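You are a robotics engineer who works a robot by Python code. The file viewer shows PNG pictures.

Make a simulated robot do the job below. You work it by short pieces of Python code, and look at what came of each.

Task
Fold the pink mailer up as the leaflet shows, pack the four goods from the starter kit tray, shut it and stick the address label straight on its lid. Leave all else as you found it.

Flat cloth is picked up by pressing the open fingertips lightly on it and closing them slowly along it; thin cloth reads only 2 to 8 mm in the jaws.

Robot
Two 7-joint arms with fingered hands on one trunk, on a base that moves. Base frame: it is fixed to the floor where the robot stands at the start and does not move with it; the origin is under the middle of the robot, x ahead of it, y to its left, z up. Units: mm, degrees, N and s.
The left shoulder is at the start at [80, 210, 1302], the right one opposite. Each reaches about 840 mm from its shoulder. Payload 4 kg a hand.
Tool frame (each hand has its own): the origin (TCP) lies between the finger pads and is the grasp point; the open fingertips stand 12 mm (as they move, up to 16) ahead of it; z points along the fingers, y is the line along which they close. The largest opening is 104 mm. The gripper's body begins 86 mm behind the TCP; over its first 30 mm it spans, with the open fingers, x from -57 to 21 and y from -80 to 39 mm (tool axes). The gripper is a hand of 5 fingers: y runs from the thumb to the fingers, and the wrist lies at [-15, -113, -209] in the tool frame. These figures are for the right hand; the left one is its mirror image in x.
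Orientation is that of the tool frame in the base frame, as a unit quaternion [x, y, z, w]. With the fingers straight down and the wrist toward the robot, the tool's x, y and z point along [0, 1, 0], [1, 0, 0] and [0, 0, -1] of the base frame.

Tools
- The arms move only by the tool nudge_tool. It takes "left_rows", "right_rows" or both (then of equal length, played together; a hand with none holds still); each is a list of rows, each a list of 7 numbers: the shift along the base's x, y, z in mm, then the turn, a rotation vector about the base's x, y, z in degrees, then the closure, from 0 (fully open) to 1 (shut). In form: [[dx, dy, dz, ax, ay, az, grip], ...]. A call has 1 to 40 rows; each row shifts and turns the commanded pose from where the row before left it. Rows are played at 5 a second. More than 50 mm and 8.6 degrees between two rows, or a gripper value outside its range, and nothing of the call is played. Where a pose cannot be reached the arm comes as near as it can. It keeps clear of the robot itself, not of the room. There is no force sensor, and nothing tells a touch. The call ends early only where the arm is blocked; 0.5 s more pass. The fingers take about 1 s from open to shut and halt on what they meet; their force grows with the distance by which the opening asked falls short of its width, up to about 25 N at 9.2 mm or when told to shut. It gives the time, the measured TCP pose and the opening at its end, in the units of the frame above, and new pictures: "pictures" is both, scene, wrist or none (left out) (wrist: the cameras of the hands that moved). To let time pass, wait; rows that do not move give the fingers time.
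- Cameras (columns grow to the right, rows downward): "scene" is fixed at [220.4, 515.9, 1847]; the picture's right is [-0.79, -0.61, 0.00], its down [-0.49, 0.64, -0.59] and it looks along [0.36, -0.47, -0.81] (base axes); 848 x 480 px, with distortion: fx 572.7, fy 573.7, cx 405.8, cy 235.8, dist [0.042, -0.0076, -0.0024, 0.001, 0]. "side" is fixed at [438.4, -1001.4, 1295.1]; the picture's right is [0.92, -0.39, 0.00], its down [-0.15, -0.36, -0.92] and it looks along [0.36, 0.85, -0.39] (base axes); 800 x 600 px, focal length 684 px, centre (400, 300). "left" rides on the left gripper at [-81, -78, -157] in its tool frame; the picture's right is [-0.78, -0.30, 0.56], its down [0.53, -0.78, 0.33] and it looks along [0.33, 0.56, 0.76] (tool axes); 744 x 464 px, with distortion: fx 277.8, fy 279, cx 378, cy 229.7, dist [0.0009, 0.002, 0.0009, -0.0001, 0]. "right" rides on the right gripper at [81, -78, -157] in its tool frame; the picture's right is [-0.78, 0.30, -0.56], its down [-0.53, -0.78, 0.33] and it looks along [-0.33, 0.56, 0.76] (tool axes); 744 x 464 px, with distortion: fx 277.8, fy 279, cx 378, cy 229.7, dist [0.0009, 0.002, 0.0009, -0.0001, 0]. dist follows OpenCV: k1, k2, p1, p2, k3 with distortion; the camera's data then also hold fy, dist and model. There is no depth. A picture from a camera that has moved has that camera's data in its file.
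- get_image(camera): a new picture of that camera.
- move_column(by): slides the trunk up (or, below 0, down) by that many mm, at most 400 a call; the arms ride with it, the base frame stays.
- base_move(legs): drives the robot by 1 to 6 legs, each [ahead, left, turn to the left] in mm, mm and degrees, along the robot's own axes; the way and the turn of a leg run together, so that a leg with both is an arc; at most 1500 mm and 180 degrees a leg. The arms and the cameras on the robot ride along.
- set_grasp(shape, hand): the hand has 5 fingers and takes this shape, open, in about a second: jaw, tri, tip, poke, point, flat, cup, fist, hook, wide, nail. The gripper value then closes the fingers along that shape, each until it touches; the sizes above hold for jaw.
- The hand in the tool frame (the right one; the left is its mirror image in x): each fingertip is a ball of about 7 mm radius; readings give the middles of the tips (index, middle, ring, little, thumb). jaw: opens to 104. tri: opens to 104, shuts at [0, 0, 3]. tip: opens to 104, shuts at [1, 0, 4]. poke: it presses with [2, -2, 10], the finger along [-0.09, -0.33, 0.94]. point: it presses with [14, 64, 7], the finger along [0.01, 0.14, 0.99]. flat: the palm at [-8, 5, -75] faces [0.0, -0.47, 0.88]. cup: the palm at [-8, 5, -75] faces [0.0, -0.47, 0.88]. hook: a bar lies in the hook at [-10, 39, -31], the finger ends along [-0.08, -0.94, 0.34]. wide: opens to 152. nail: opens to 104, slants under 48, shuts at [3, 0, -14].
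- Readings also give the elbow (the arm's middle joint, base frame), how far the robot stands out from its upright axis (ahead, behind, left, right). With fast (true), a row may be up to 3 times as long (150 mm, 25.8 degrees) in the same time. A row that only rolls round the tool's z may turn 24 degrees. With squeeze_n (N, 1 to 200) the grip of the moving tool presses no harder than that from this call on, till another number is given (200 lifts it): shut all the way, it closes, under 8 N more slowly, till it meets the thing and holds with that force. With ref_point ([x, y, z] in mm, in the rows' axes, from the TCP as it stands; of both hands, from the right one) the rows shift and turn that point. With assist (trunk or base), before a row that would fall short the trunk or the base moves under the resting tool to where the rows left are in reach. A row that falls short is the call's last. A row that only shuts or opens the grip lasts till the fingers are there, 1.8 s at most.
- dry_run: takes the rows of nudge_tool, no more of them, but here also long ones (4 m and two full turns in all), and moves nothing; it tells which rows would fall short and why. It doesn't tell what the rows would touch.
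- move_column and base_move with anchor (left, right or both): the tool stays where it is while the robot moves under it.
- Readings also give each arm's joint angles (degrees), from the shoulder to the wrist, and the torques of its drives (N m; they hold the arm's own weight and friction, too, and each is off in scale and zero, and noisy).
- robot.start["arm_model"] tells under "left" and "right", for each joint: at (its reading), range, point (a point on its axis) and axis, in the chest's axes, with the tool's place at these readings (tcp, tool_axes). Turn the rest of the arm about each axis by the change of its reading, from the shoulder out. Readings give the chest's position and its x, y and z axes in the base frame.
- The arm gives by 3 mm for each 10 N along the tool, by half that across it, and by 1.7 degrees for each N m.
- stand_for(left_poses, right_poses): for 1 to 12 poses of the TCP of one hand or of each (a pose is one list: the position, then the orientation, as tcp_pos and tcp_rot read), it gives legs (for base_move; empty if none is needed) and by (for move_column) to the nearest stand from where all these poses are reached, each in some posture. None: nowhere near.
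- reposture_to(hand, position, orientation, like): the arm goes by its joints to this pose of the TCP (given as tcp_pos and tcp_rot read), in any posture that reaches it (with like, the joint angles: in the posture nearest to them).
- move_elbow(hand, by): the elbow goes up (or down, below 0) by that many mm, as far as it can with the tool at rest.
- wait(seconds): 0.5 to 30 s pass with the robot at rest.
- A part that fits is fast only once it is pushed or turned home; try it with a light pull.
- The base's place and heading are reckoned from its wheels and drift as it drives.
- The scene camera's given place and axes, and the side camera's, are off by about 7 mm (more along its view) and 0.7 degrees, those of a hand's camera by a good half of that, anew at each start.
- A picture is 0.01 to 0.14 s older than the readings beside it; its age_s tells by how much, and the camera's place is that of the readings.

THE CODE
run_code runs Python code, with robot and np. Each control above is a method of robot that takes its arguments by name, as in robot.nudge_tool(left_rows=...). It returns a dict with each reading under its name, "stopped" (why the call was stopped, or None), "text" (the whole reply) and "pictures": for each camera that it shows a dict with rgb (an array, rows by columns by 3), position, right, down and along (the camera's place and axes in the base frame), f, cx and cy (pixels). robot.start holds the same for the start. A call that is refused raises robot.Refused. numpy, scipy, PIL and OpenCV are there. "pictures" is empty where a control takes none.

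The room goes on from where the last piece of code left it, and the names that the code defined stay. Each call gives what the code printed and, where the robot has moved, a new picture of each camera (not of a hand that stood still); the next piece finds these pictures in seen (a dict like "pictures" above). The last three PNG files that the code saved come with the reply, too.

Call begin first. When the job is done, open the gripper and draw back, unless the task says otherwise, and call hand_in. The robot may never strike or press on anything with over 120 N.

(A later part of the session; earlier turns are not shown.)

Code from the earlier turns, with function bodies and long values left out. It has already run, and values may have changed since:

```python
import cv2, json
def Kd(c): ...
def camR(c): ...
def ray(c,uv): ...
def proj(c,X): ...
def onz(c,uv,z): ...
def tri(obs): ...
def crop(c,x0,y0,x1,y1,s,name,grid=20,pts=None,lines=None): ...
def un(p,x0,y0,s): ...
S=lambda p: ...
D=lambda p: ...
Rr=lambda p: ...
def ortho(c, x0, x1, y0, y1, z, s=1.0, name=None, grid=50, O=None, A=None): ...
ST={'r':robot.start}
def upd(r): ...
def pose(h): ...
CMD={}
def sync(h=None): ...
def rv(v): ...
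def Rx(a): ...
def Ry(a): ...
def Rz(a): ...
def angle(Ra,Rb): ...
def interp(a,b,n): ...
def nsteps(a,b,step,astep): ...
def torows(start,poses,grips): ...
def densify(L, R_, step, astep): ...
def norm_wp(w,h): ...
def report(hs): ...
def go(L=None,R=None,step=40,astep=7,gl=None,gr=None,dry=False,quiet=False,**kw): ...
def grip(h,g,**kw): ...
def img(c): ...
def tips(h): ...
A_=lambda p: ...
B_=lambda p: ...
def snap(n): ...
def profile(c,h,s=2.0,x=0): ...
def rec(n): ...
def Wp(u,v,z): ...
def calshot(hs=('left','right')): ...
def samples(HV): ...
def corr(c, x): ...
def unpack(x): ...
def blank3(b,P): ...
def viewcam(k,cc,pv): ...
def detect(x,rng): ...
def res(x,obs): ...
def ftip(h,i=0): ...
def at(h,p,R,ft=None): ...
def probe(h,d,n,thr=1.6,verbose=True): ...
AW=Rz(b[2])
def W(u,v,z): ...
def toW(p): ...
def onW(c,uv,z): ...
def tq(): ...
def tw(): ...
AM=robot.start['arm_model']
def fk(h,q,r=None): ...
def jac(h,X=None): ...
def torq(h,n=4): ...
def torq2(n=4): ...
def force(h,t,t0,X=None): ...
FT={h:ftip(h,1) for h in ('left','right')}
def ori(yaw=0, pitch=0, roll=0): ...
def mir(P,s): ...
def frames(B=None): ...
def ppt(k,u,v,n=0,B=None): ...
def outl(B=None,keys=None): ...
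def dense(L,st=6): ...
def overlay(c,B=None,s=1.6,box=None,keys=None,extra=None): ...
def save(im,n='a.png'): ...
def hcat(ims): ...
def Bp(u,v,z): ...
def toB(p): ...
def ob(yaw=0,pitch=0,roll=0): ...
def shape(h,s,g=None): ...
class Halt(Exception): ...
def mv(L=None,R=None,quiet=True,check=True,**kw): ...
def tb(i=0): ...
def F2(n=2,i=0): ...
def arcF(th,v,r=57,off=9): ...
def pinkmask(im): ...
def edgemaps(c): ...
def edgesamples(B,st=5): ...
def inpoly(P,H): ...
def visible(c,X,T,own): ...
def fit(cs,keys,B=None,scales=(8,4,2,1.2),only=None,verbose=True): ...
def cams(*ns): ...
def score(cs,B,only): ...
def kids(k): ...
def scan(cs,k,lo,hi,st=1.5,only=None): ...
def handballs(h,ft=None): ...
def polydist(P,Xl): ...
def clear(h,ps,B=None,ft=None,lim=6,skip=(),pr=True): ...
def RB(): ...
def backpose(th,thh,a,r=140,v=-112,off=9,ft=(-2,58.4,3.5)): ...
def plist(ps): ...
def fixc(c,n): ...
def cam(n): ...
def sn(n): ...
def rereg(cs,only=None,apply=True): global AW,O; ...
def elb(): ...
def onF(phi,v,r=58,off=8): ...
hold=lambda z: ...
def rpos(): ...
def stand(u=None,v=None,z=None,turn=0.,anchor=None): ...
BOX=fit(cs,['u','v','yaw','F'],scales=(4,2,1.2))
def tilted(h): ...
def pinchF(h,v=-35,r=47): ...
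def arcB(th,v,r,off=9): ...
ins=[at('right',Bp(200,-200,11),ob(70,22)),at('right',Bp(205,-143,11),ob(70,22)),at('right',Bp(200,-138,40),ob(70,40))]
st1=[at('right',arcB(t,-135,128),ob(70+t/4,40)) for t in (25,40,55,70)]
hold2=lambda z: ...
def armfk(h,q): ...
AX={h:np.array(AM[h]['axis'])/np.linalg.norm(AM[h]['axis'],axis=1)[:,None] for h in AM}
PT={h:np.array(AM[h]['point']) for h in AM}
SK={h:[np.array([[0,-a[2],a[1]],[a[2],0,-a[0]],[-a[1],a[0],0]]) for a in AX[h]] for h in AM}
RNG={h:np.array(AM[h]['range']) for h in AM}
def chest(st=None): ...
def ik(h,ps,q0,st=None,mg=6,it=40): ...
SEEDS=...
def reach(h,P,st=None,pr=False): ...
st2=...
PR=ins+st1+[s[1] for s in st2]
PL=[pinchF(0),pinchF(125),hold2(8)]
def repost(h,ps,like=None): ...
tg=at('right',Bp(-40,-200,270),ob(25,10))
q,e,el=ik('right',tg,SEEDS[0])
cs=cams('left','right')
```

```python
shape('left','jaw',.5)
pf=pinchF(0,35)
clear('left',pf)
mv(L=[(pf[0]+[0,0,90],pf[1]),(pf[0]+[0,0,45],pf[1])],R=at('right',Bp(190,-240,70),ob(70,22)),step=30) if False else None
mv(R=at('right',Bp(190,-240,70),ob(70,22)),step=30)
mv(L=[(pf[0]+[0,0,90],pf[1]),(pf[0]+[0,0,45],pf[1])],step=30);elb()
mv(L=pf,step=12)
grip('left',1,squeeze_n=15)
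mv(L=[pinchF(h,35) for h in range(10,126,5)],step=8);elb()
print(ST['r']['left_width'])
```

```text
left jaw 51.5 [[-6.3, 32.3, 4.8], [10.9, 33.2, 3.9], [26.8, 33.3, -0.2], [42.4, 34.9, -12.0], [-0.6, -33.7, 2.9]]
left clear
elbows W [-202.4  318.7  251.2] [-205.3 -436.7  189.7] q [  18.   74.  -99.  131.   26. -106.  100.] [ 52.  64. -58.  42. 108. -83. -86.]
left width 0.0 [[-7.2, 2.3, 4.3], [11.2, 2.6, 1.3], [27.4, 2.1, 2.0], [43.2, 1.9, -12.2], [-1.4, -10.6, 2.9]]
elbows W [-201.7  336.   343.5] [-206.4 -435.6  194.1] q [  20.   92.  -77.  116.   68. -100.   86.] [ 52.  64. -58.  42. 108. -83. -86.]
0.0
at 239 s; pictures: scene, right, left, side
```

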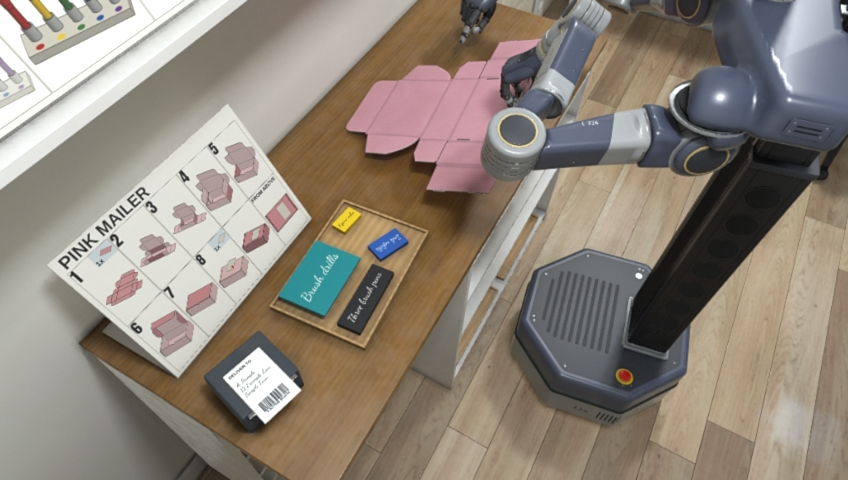

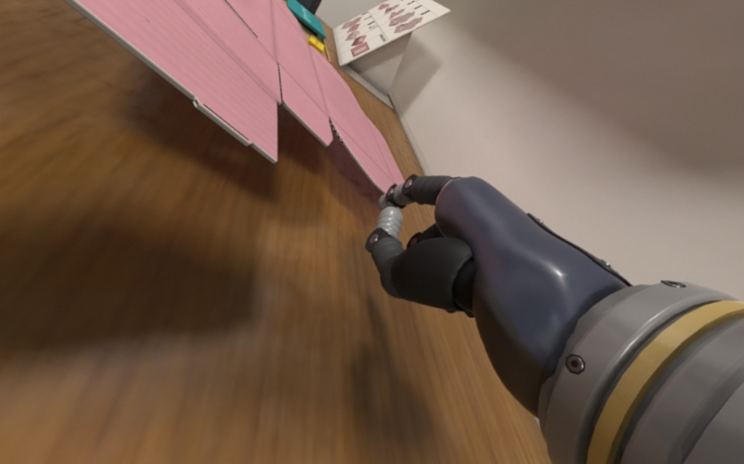

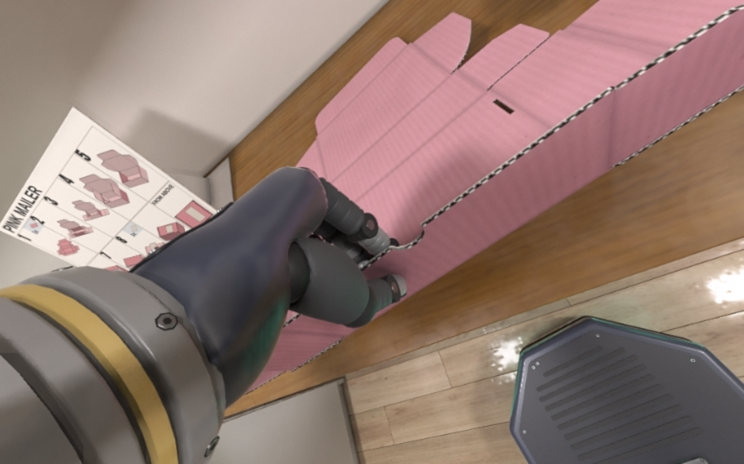

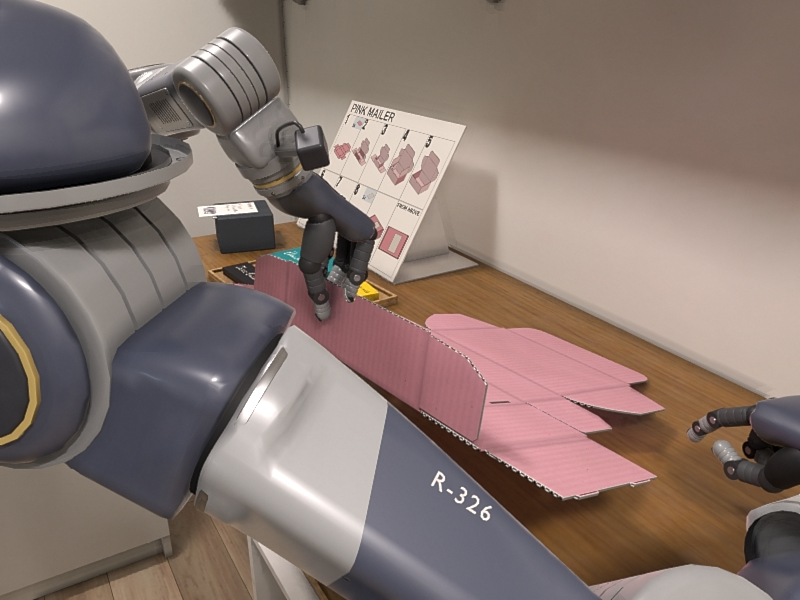

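```python
cs=cams('side','scene','left')
Bt=fit(cs,['u','v','yaw','z','pitch','roll','B','lid','oR','oL','F'],B=tilted(125))
for uu,vv in ((178,-149),(205,-166),(240,-166)): print(toB(ppt('wR',uu,vv,0,Bt)))
ins=[at('right',Bp(195,-205,11),ob(70,22)),at('right',Bp(203,-160,10),ob(70,22)),at('right',Bp(203,-143,14),ob(70,25)),at('right',Bp(200,-135,40),ob(70,40)),at('right',Bp(196,-133,55),ob(72,42))]
for p_ in ins: clear('right',p_,Bt)
save(overlay(cs[0],Bt,s=2,box=(300,260,800,560)))
```

```text
{'u': -55.6, 'v': 1.9, 'yaw': 6.7, 'z': 99.5, 'pitch': 17.8, 'roll': -0.2, 'B': 0.1, 'lid': 2.8, 'oR': 0.5, 'oL': 0.4, 'F': 80.8} med 0.78 [421, 348, 348]
[ 193.  -138.2   47.3]
[ 220.  -153.8   40.4]
[ 253.7 -152.1   31.3]
right clear
right clear
right wR/indexD:-2
right wR/indexD:-6
right clear
at 239 s; pictures: a.png
```

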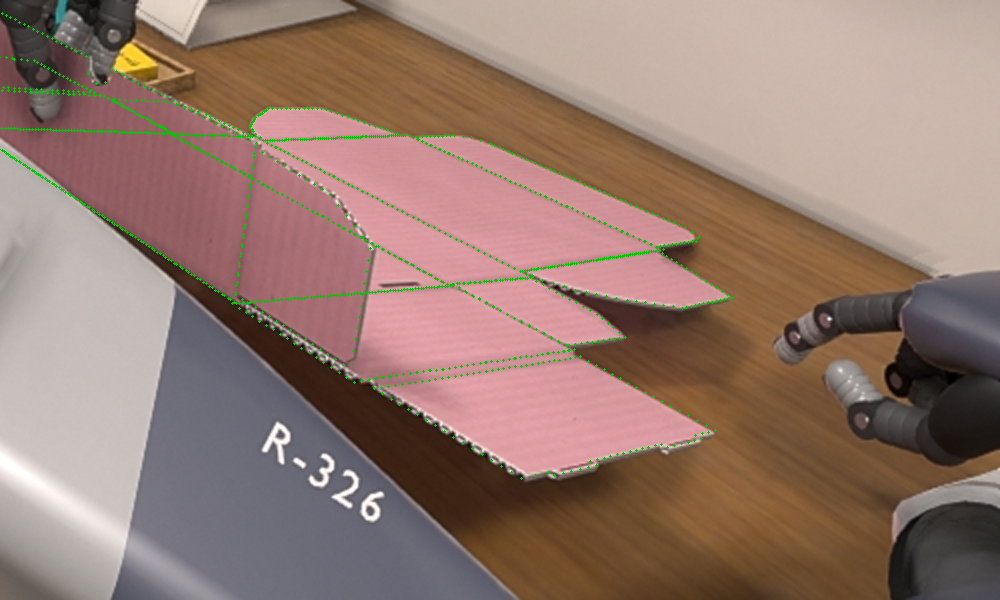

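```python
FT['right']=ftip('right')
ins=[at('right',Bp(195,-200,12),ob(70,22)),at('right',Bp(205,-150,11),ob(70,22)),at('right',Bp(208,-130,13),ob(70,25)),at('right',Bp(208,-122,35),ob(70,38)),at('right',Bp(205,-118,48),ob(72,42))]
for p_ in ins: clear('right',p_,Bt)
mv(R=ins,step=8);elb()
mv(L=[pinchF(h,35) for h in range(120,-1,-5)],step=8)
grip('left',.5)
mv(L=(CMD['left'][0]+[0,0,90],None),step=20)
cs=cams('side','scene','left')
B2=fit(cs,['u','v','yaw','z','pitch','roll','B','lid','F'],B={**BOX,'B':15,'yaw':6,'u':-68})
save(overlay(cs[0],B2,s=2,box=(300,260,800,560)))
```

```text
right clear
right table/indexD:6
right wR/indexM:-4
right wR/indexD:-6
right wR/indexD:-3
elbows W [-200.4  338.8  346.4] [-197.3 -367.1  140. ] q [ 21.  93. -78. 116.  69. -99.  86.] [  38.   52.  -48.   34.  118.  -77. -101.]
left width 51.2 [[-7.4, 32.0, 4.8], [11.2, 33.2, 4.5], [28.4, 33.2, -0.6], [41.8, 35.8, -12.5], [0.7, -33.9, 3.0]]
{'u': -67.8, 'v': 4.6, 'yaw': 7.6, 'z': 0.6, 'pitch': -1.1, 'roll': -0.2, 'B': -1.8, 'lid': 1.1, 'F': 79.5} med 0.49 [269, 385, 453]
at 254 s; pictures: scene, right, left, side, a.png
```

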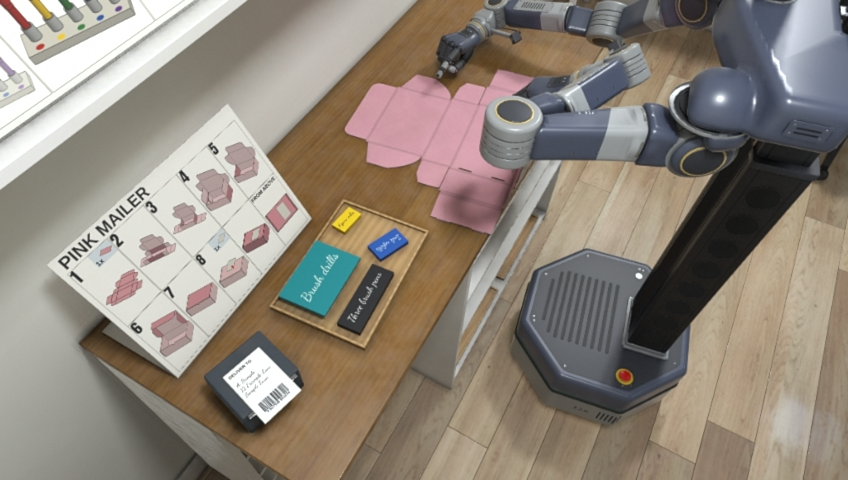

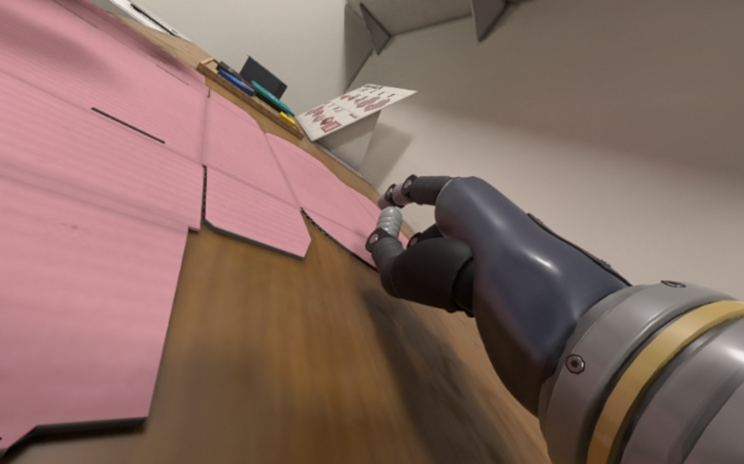

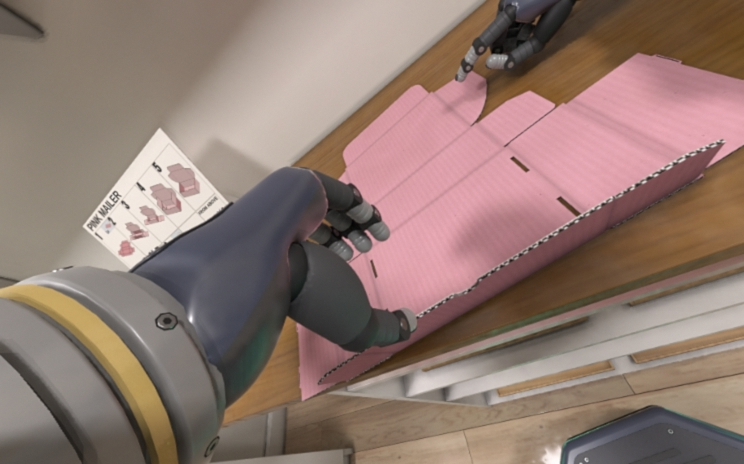

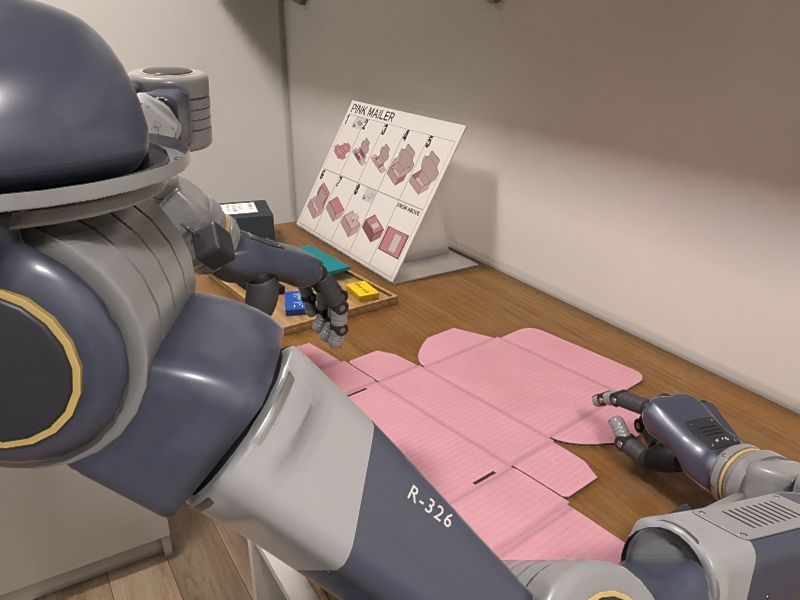

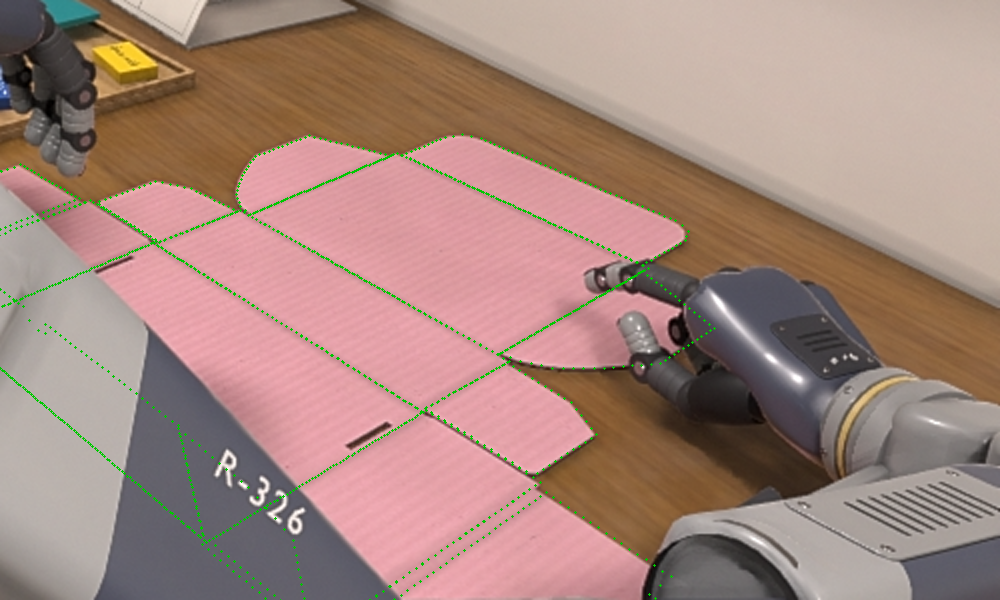

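```python
BOX=fit(cs,['u','v','yaw','F'],B={**BOX,'yaw':7.6,'u':-68,'v':4.6})
def swung(t):
    B=dict(BOX);d=72.5*(1-np.cos(np.radians(t)))
    B.update(pitch=t,B=t,z=1+72.5*np.sin(np.radians(t)),u=BOX['u']+d*np.cos(np.radians(BOX['yaw'])),v=BOX['v']+d*np.sin(np.radians(BOX['yaw'])));return B
def pinchS(t,v=-30,r=47,k=.75):
    return (ppt('F',-72.5-r,v,-1,swung(t)),ob(-3,90-BOX['F']-k*t))
holdB=lambda z:at('right',Bp(92,-70,z),ob(80,5,15))
JH=[[-7.2, 2.3, 4.3], [11.2, 2.6, 1.3], [27.4, 2.1, 2.0], [43.2, 1.9, -12.2], [-1.4, -10.6, 2.9]]
for t in (0,30,45,60):
    clear('right',holdB(8),swung(t),skip=('indexD',),lim=12);clear('left',pinchS(t),swung(t),JH)
reach('left',[pinchS(t) for t in (0,30,45,60)],pr=True);reach('right',[holdB(0)],pr=True)
```

```text
{'u': -67.9, 'v': 3.9, 'yaw': 7.8, 'F': 78.8} med 0.60 [271, 384, 452]
right clear
left F/indexD:-6 F/middleD:-5 F/ringD:-4 F/littleD:-4 F/thumbD:3
right clear
left F/littleD:-6 F/indexD:-6 F/middleD:-5 F/ringD:-4 F/thumbD:3
right clear
left F/littleD:-7 F/indexD:-5 F/middleD:-5 F/ringD:-4 F/thumbD:2
right clear
left F/littleD:-8 F/indexD:-5 F/middleD:-5 F/ringD:-5 F/thumbD:2
left pen 0 [  -1.   24.  -72.  118.  -23. -106.   61.] [-340.  206.   54.]
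left pen 0 [   6.   76.  -75.  104.   52. -106.   83.] [-177.  264.  253.]
left pen 0 [   4.   78.  -66.   88.   61. -108.   70.] [-171.  251.  260.]
left pen 0 [  -1.   83.  -63.   66.   69. -109.   57.] [-161.  230.  284.]
right pen 0 [ 38.  62. -74.  56. 103. -80. -63.] [-165. -388.  187.]
at 254 s; pictures: none, as the robot has not moved
```

```python
def pinchS(t,v=22,r=45,k=.7):
    return at('left',ppt('F',-72.5-r,v,-1,swung(t)),ob(-3,96-BOX['F']-k*t),(0,-4,0))
FT['right']=ftip('right')
mv(R=[(CMD['right'][0]+[0,0,40],None),holdB(60),holdB(22)],step=25)
pf=pinchS(0)
mv(L=[(pf[0]+[0,0,45],pf[1]),pf],step=15);elb()
T0=torq2(1)
grip('left',1,squeeze_n=20)
mv(R=holdB(-3),step=5);F2(1)
mv(L=[pinchS(t) for t in range(3,46,3)],step=8);F2(1);tb();elb()
cs=cams('side','scene','right')
B2=fit(cs,['u','v','yaw','z','pitch','B','F'],B=swung(45))
```

```text
elbows W [-165.4  260.9  298.6] [-163.5 -390.4  188.6] q [   5.   82. -120.  126.   20. -104.  125.] [ 38.  63. -71.  59. 101. -82. -60.]
left width 0.2 [[-4.6, 7.2, 4.2], [9.5, 6.3, 3.4], [27.0, 3.6, -0.1], [41.5, 2.5, -12.7], [-1.2, -5.5, 2.2]]
F {'left': array([ 0.3, -0.1,  0.1]), 'right': array([ -0.4,   4. , -13.4])}
F {'left': array([ 7.1, -7.4,  1.2]), 'right': array([ -3.1,   1.7, -15. ])}
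tips(B) L [  3.1  21.1 135.8] R [ 96.5 -64.8   7.7]
elbows W [-196.8  332.5  349.5] [-167.2 -382.4  180.9] q [ 19.  94. -84. 102.  73. -90.  77.] [ 37.  61. -71.  55. 102. -81. -64.]
{'u': -39.9, 'v': 18.2, 'yaw': 14.0, 'z': 48.0, 'pitch': 43.1, 'B': 43.8, 'F': 81.5} med 0.95 [281, 399, 270]
at 271 s; pictures: scene, right, left, side
```

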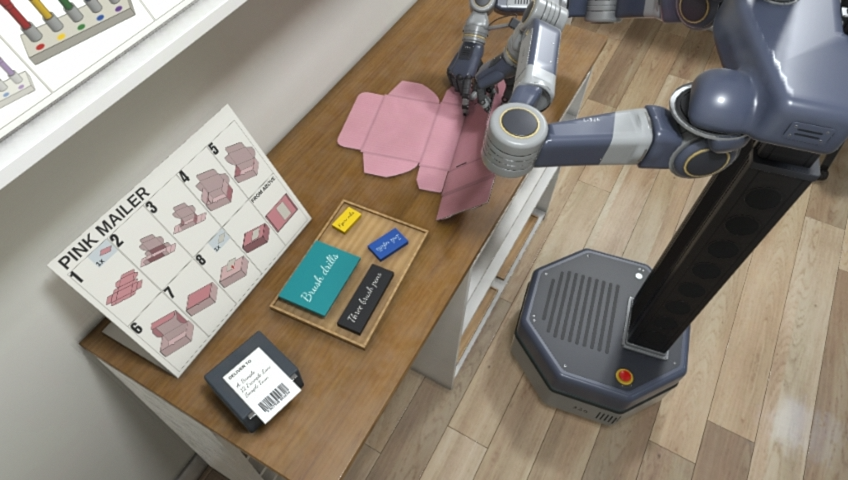

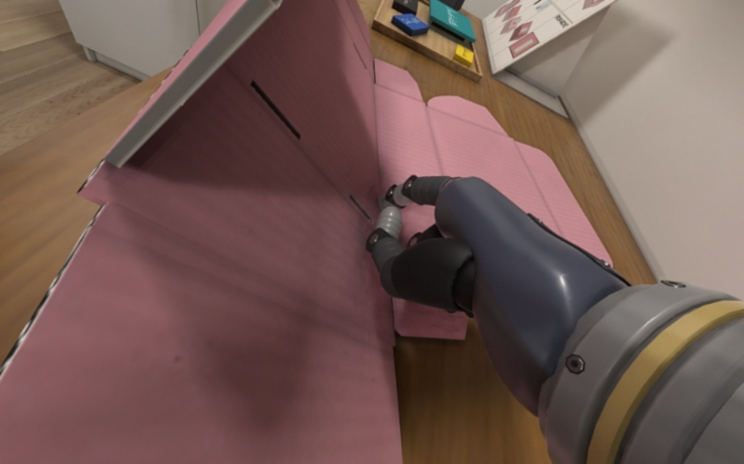

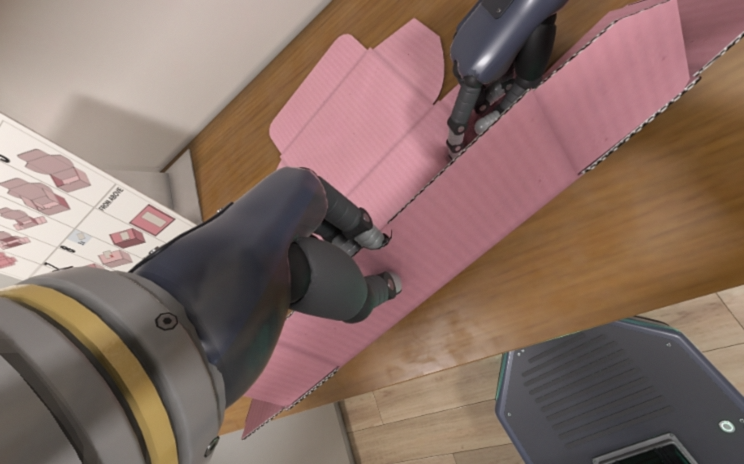

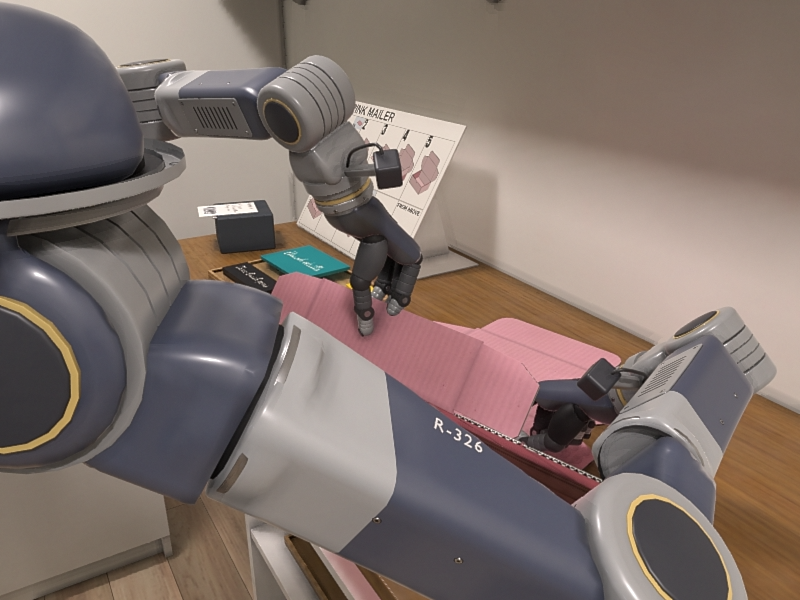

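```python
cB=toW(ppt('base',72.5,0,0,B2));print(cB)
BOX['yaw']=B2['yaw'];BOX['u']=cB[0]-72.5*np.cos(np.radians(BOX['yaw']));BOX['v']=cB[1]-72.5*np.sin(np.radians(BOX['yaw']))
p0,R0=CMD['left'];hinge=W(*cB);axv=RB()[:,1]
def sw(dt,k=.6): return (hinge+rv(axv*dt)@(p0-hinge),rv(axv*dt*k)@R0)
for dt in (0,15): clear('right',pose('right'),swung(44+dt),skip=('indexD',),lim=12)
mv(L=[sw(d) for d in range(3,17,3)],step=8);F2(1)
B3=fit(cams('side','scene','right'),['u','v','yaw','z','pitch','B','F'],B=swung(58))
mv(L=[sw(d) for d in range(12,-13,-3)],step=8)
mv(R=[(CMD['right'][0]+[0,0,25],None),(CMD['right'][0]+RB()@[0,-130,70],None),(CMD['right'][0]+RB()@[-20,-200,90],None)],step=15)
B3=fit(cams('side','scene','right'),['u','v','yaw','z','pitch','B','F'],B=swung(32))
```

```text
[11.5 31.1 -1.6]
right base/thumbD:12 oR/thumbM:5
right base/thumbD:5 oR/thumbM:-4 sR/thumbP:11
F {'left': array([ 7.4, -5.8,  3.6]), 'right': array([ -9.5,  -1.3, -15.2])}
{'u': -23.7, 'v': 25.3, 'yaw': 11.2, 'z': 58.7, 'pitch': 56.5, 'B': 56.5, 'F': 77.5} med 1.07 [313, 397, 260]
{'u': -37.0, 'v': 11.2, 'yaw': 16.0, 'z': 32.6, 'pitch': 30.9, 'B': 32.2, 'F': 110.1} med 0.99 [109, 506, 406]
at 282 s; pictures: scene, right, left, side
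```

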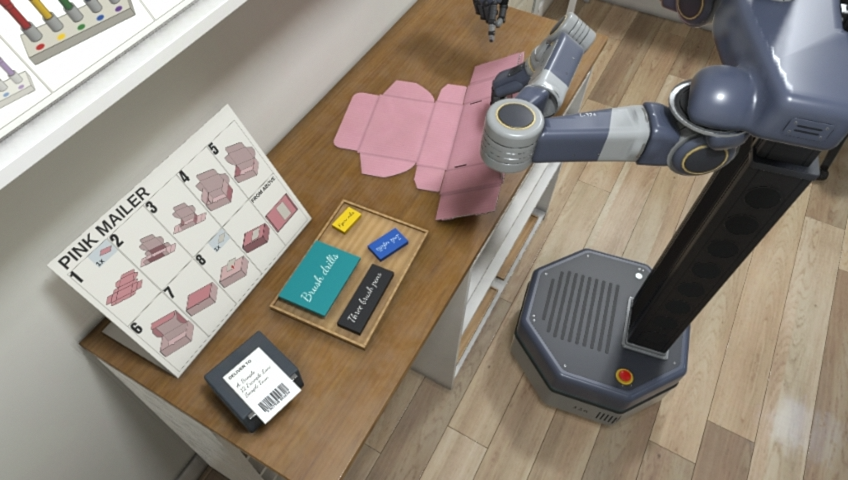

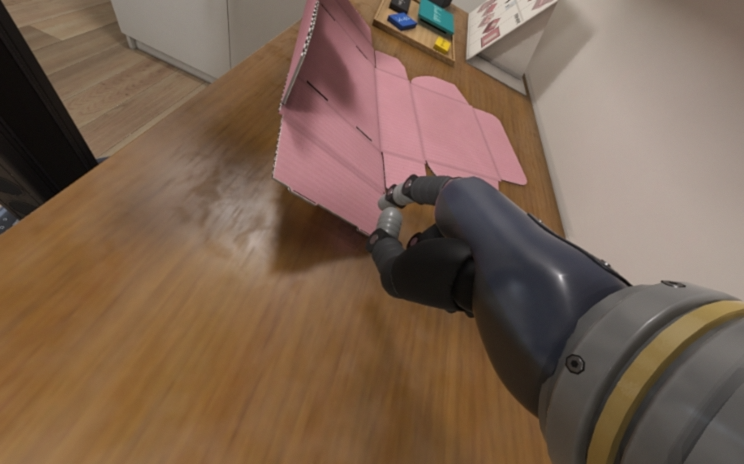

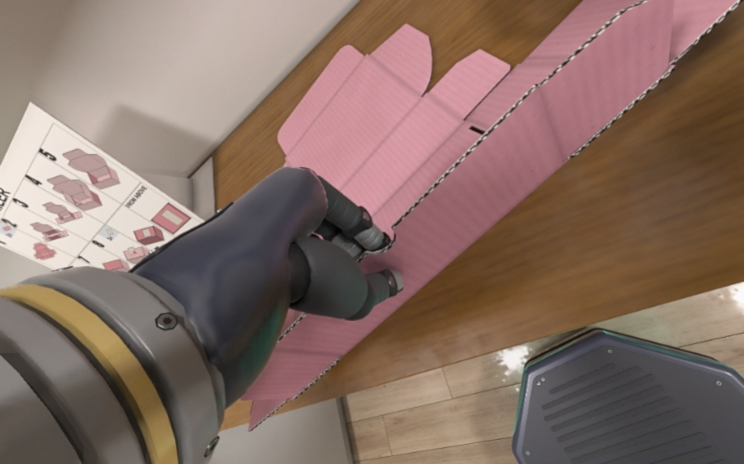

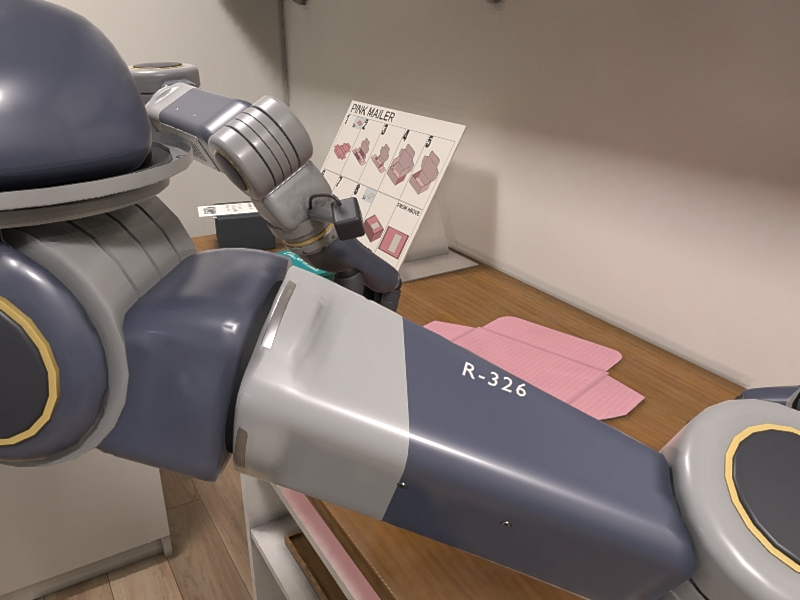

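```python
mv(L=[sw(d) for d in range(-15,-44,-3)],step=8)
cs=cams('side','scene','right','left')
BOX.update(yaw=15,B=28,u=-55,v=10);scan(cs,'B',0,50);BOX=fit(cs,['u','v','yaw','B','F'])
p1,R1=CMD['left'];rel=toB(p1);print(rel,toB(pose('left')[0]));Rrel=RB().T@R1
b0=dict(BOX);wp=[]
for s_ in np.linspace(.1,1,10):
    BOX.update(u=b0['u']+(-72-b0['u'])*s_,v=b0['v']+(-5-b0['v'])*s_,yaw=b0['yaw']+(-8-b0['yaw'])*s_);wp.append((Bp(*(rel+[0,0,1])),RB()@Rrel))
mv(L=wp,step=6,astep=3)
mv(L=(CMD['left'][0]-[0,0,2],None))
grip('left',.6)
mv(L=(CMD['left'][0]+[0,0,80],None),step=20)
cs=cams('side','scene','right','left');BOX=fit(cs,['u','v','yaw']);BOX=fit(cs,['u','v','yaw','B','F','lid'])
save(overlay(cs[2],s=1.5))
```

```text
B [(22.5, 214), (48.0, -112)]
{'u': -59.7, 'v': 8.5, 'yaw': 14.7, 'B': 22.7, 'F': 79.2} med 1.19 [126, 450, 462, 349]
[-82.2  20.3  48.3] [-79.7  19.5  47.9]
left width 39.4 [[-5.8, 27.1, 3.8], [10.6, 27.9, 4.5], [27.6, 27.4, 0.0], [43.1, 30.1, -11.6], [0.0, -28.5, 2.1]]
{'u': -69.1, 'v': -4.7, 'yaw': -6.1} med 1.03 [165, 384, 475, 458]
{'u': -69.1, 'v': -4.7, 'yaw': -6.1, 'B': 25.0, 'F': 79.5, 'lid': -1.9} med 0.93 [167, 384, 476, 460]
at 292 s; pictures: scene, left, side, a.png
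```

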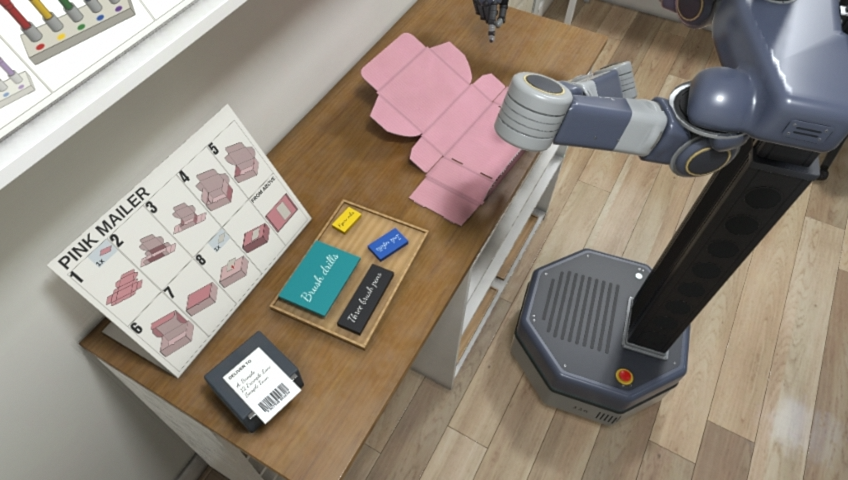

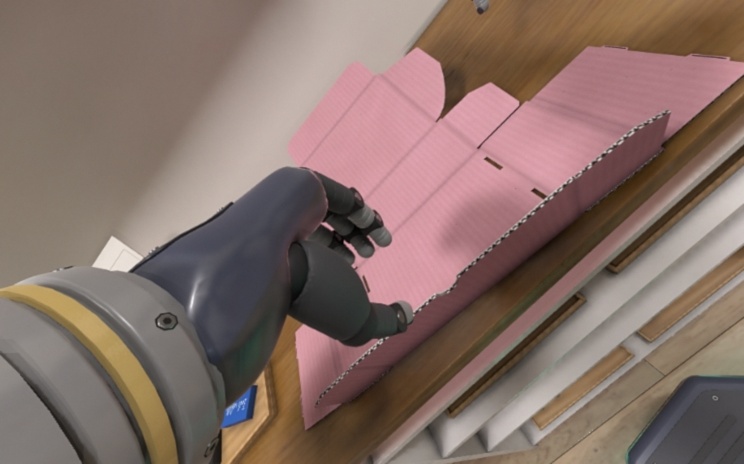

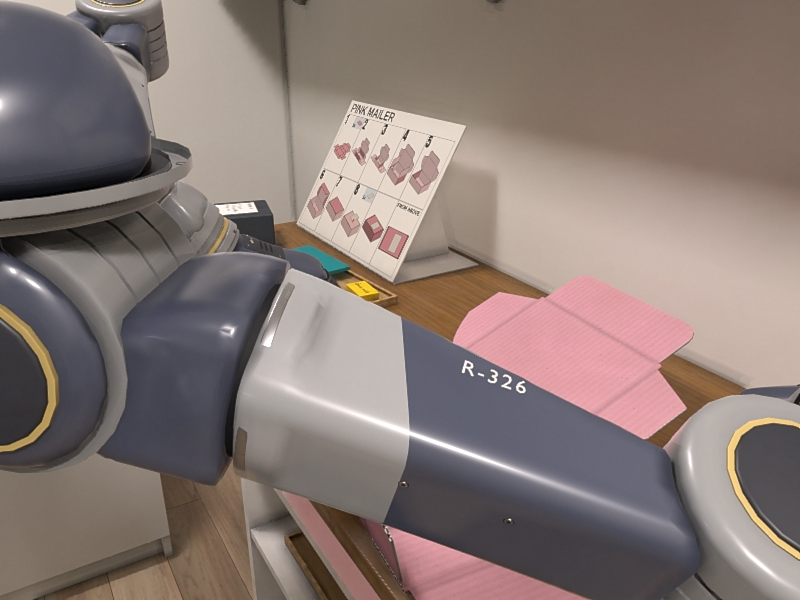

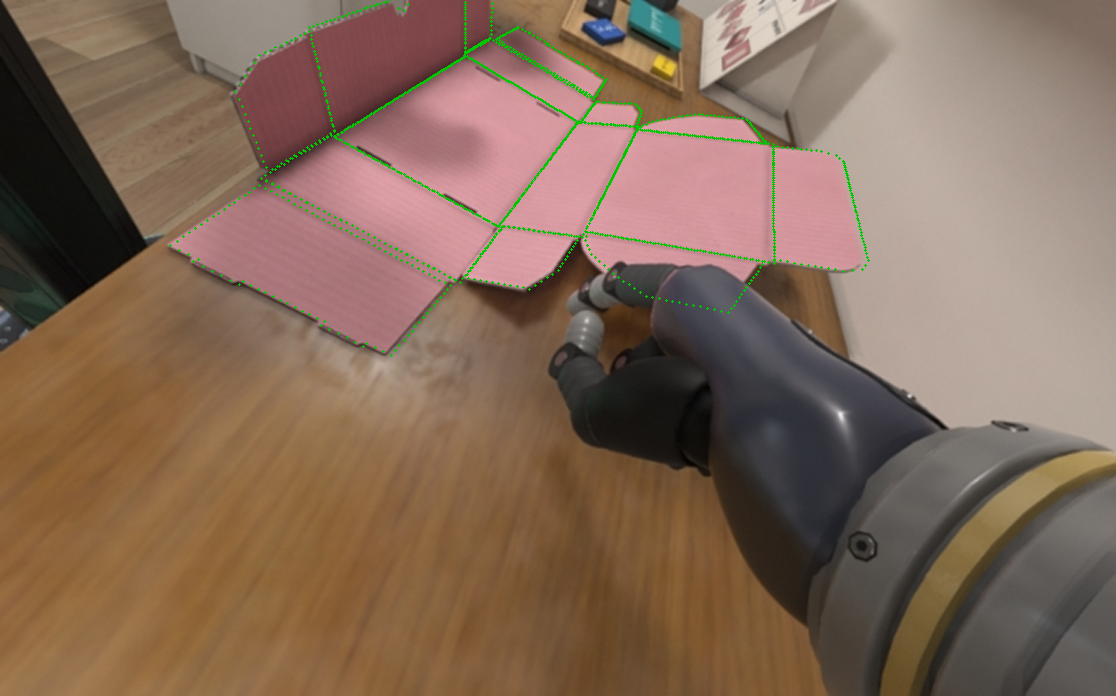

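```python
BOX.update(B=24,lid=-1)
def mv1(h,w,**kw): mv(**{'L' if h=='left' else 'R':w},**kw)
def Fh(h,n=2,i=0): return force(h,torq(h,n),T0[h],tips(h)[i])
def press(h,p,R,N=17,trim=2,i=0):
    # p: fingertip centre at first contact
    mv1(h,at(h,p+[0,0,12],R),step=15);T0[h]=torq(h,2)
    mv1(h,at(h,p-[0,0,N*.62],R),step=5)
    for k in range(trim):
        F=Fh(h,2,i);d=-np.array([F[0]*.55,F[1]*.55,(F[2]+N)*.55]);d=np.clip(d,-5,5)
        mv1(h,(CMD[h][0]+AW@d,None),step=5,check=False)
    print('press',h,Fh(h,2,i),toB(tips(h)[i]))
mv(L=(CMD['left'][0]+[0,0,30],None));shape('left','point')
RH=ob(-80,-8,18)
mv(L=[at('left',Bp(-14,0,130),RH),at('left',Bp(-14,-35,40),RH)],step=30);elb()
press('left',Bp(-14,-35,8),RH)
P2=[(16,122,-190,75,25,0),(20,120,-138,75,32,0),(35,110,-120,80,38,5),(50,92,-103,86,35,15),(60,78,-95,92,30,20),(75,68,-92,94,24,18),(90,62,-92,94,20,14),(115,60,-92,94,15,15),(138,58,-92,94,10,20)]
def p2(q): return at('right',arcB(q[0],q[2],q[1]),ob(*q[3:]))
for q in P2: print(q[0],end=' ');clear('right',p2(q),{**BOX,'B':max(24,q[0]+(8 if q[0]<70 else 0))})
reach('right',[p2(q) for q in P2],pr=True)
```

```text
left point 0.0 [[-14.6, 63.3, 0.1], [10.1, -7.3, -57.0], [24.5, -10.2, -61.3], [37.2, -9.8, -66.5], [-17.7, 29.8, -26.2]]
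elbows W [-239.1  384.4  339.1] [-169.7 -434.5  257.6] q [  32.   89. -105.  107.   77.  -42.  -20.] [  46.   76.  -68.   35.  106. -104.  -82.]
press left [ -1.2  -2.  -15.9] [ -9.9 -33.4   8.6]
16 right clear
20 right wR/indexM:-7
35 right wR/indexM:-7
50 right wR/indexP:-3
60 right clear
75 right B/indexD:0 lid/indexD:1 eBR/thumbM:0 wR/thumbD:1 wR/indexM:2
90 right B/indexD:0 lid/indexD:2 eBR/thumbM:1 wR/thumbD:5 wR/indexD:6
115 right B/indexD:0 lid/indexD:6
138 right B/indexD:0
right pen 0 [ 64.  57. -74.  56. 116. -70. -87.] [-261. -459.  164.]
right pen 0 [ 62.  53. -76.  58. 122. -64. -89.] [-261. -447.  149.]
right pen 0 [ 60.  51. -72.  56. 126. -71. -89.] [-255. -436.  141.]
right pen 0 [ 56.  52. -69.  56. 122. -79. -77.] [-241. -429.  144.]
right pen 0 [ 51.  56. -69.  53. 120. -86. -73.] [-216. -422.  160.]
right pen 0 [ 52.  58. -71.  60. 116. -86. -70.] [-217. -430.  168.]
right pen 0 [ 56.  58. -73.  68. 112. -83. -67.] [-230. -441.  168.]
right pen 0 [ 58.  58. -75.  76. 107. -84. -61.] [-238. -448.  168.]
right pen 0 [ 57.  58. -76.  76. 105. -87. -56.] [-233. -445.  169.]
at 307 s; pictures: scene, left, side
```

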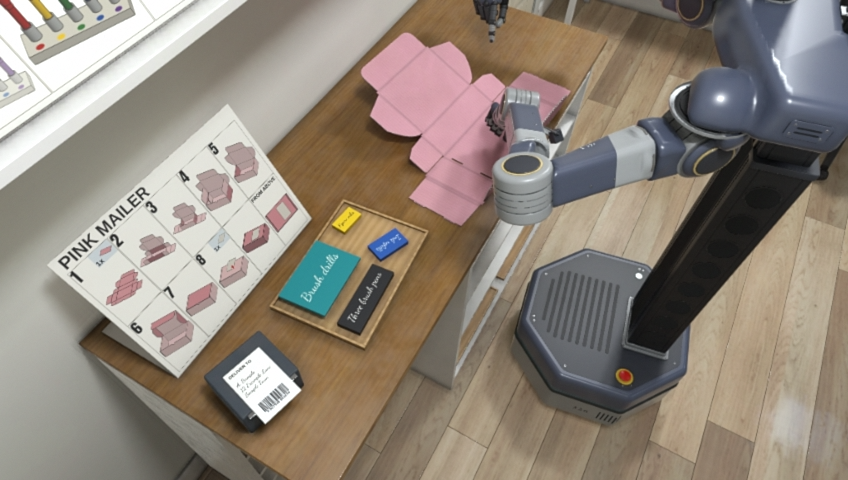

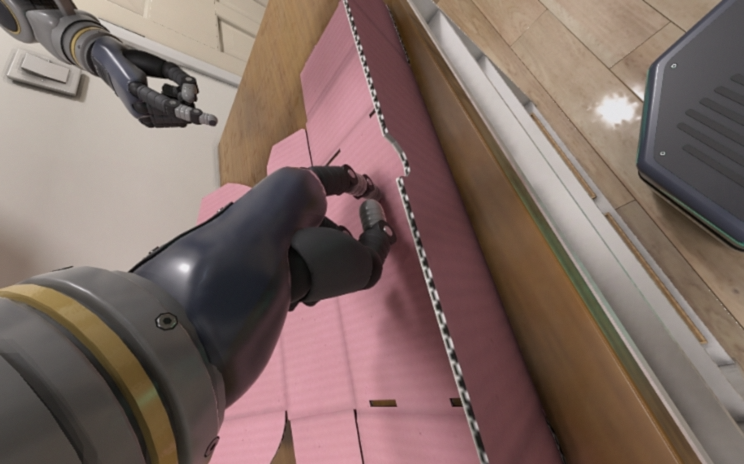

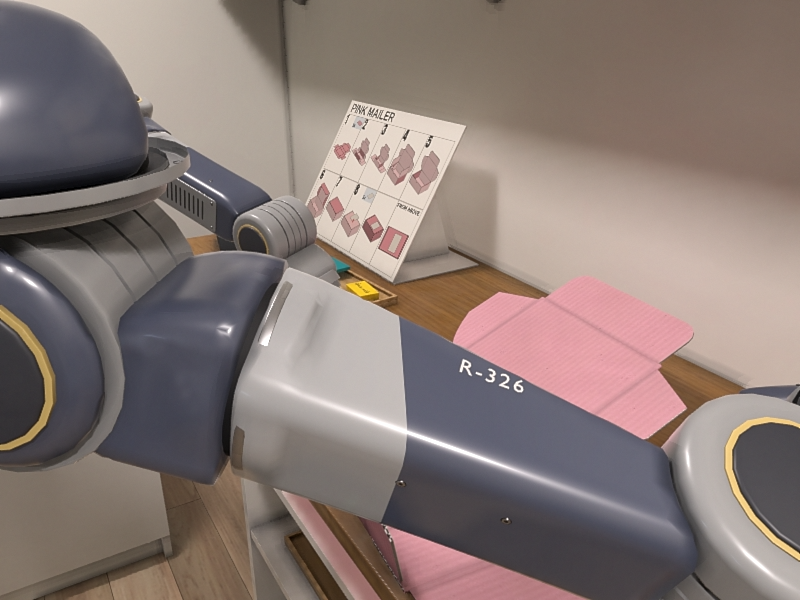

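```python
FT['right']=ftip('right')
a0=p2(P2[0])
mv(R=[(a0[0]+RB()@[0,-20,50],a0[1]),a0],step=25);T0['right']=torq('right',2)
mv(R=[p2(q) for q in P2[1:5]],step=6,astep=3);F2(1);tb();elb()
cs=cams('side','scene','right');scan(cs,'B',40,90);BOX=fit(cs,['u','v','yaw','B','lid','wR'])
```

```text
F {'left': array([  0.7,  -4. , -17.8]), 'right': array([-2.5,  1.5,  1.2])}
tips(B) L [-11.9 -29.    8.9] R [123.3 -92.9  64.9]
elbows W [-245.9  390.1  314. ] [-217.9 -411.2  147.5] q [  34.   85. -109.  105.   74.  -37.  -22.] [ 49.  54. -63.  53. 115. -87. -72.]
B [(65.5, 105), (86.5, -57)]
{'u': -69.0, 'v': 1.5, 'yaw': -4.6, 'B': 62.5, 'lid': 1.2, 'wR': 9.0} med 1.02 [302, 491, 405]
at 317 s; pictures: scene, right, left, side
```

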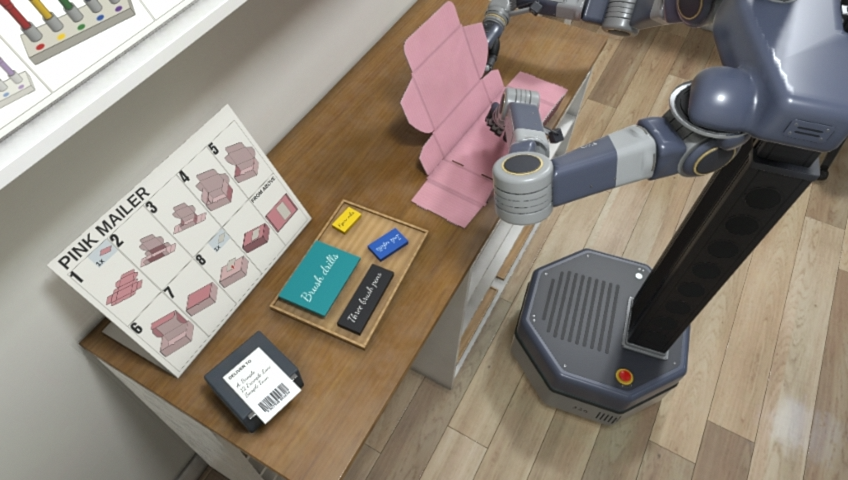

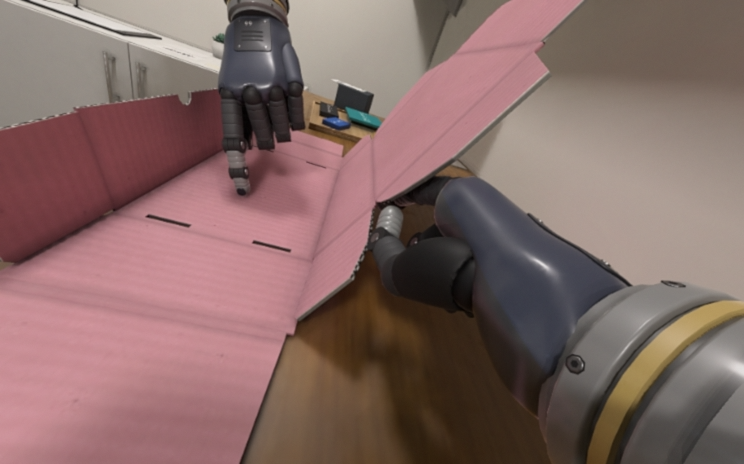

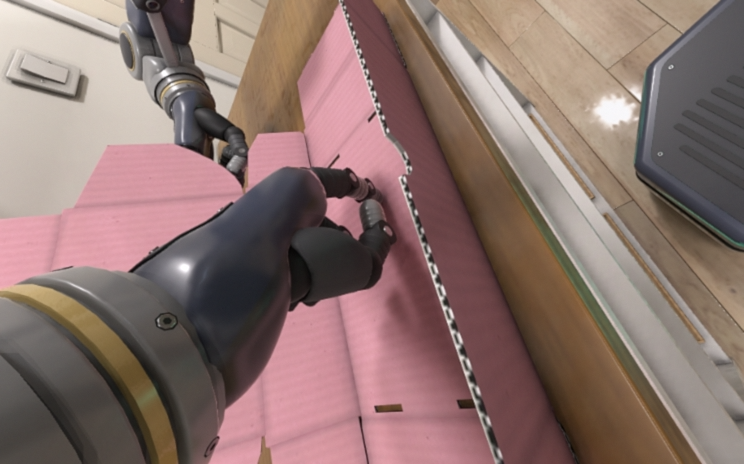

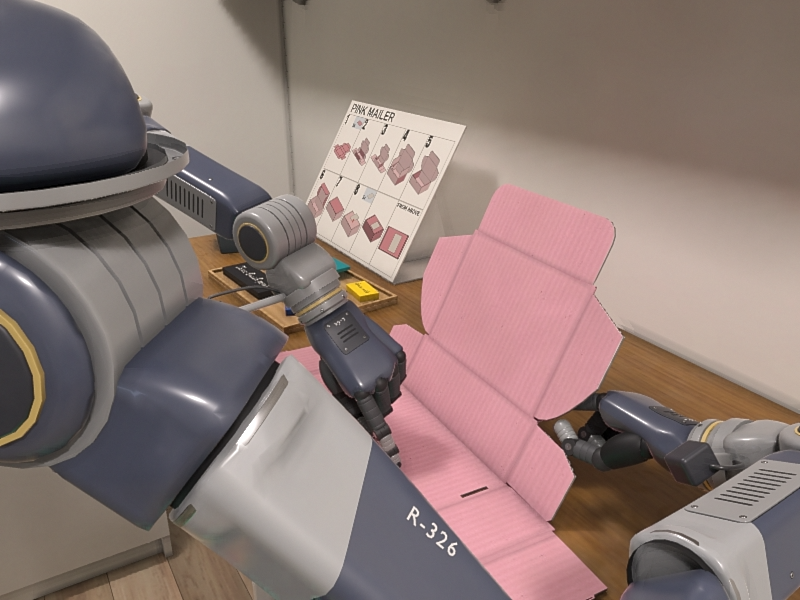

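```python
P3=[(66,72,-85,96,27,20),(75,66,-80,99,24,18),(90,62,-78,100,20,15),(103,61,-78,100,17,15),(115,60,-78,100,15,15)]
mv(R=[p2(q) for q in P3[:3]],step=6,astep=3);F2(1);tb()
cs=cams('side','scene','right');scan(cs,'B',70,110);BOX=fit(cs,['u','v','yaw','B','lid','wR','eBR'])
mv(R=[p2(q) for q in P3[3:]],step=6,astep=3);F2(1);tb();print(ftip('right'))
cs=cams('side','scene','right');scan(cs,'B',90,125,only=['B','eBL','eBR']);scan(cs,'lid',-30,10);BOX=fit(cs,['u','v','yaw','B','lid','wR','eBR'])
```

```text
F {'left': array([  0.3,  -4.5, -17.8]), 'right': array([-3.2, -0.7, -0.4])}
tips(B) L [-12.5 -35.2   8.3] R [ 85.1 -73.3  63.6]
B [(86.5, 231), (109.0, 13)]
{'u': -69.6, 'v': 2.8, 'yaw': -4.9, 'B': 88.0, 'lid': 0.1, 'wR': 2.2, 'eBR': 2.7} med 0.78 [257, 475, 379]
F {'left': array([  0.1,  -3.6, -16.6]), 'right': array([-2.8,  0.4, -1.4])}
tips(B) L [-11.7 -36.8   8.3] R [ 58.1 -73.9  59.1]
[14.1 62.5  0.4]
B [(118.5, 115), (114.0, 109), (97.5, 43)]
lid [(-4.5, 105), (3.0, 8), (7.5, -1)]
{'u': -69.2, 'v': 1.2, 'yaw': -4.3, 'B': 115.9, 'lid': -0.2, 'wR': 4.1, 'eBR': 2.5} med 0.66 [215, 389, 276]
at 322 s; pictures: scene, right, left, side
```

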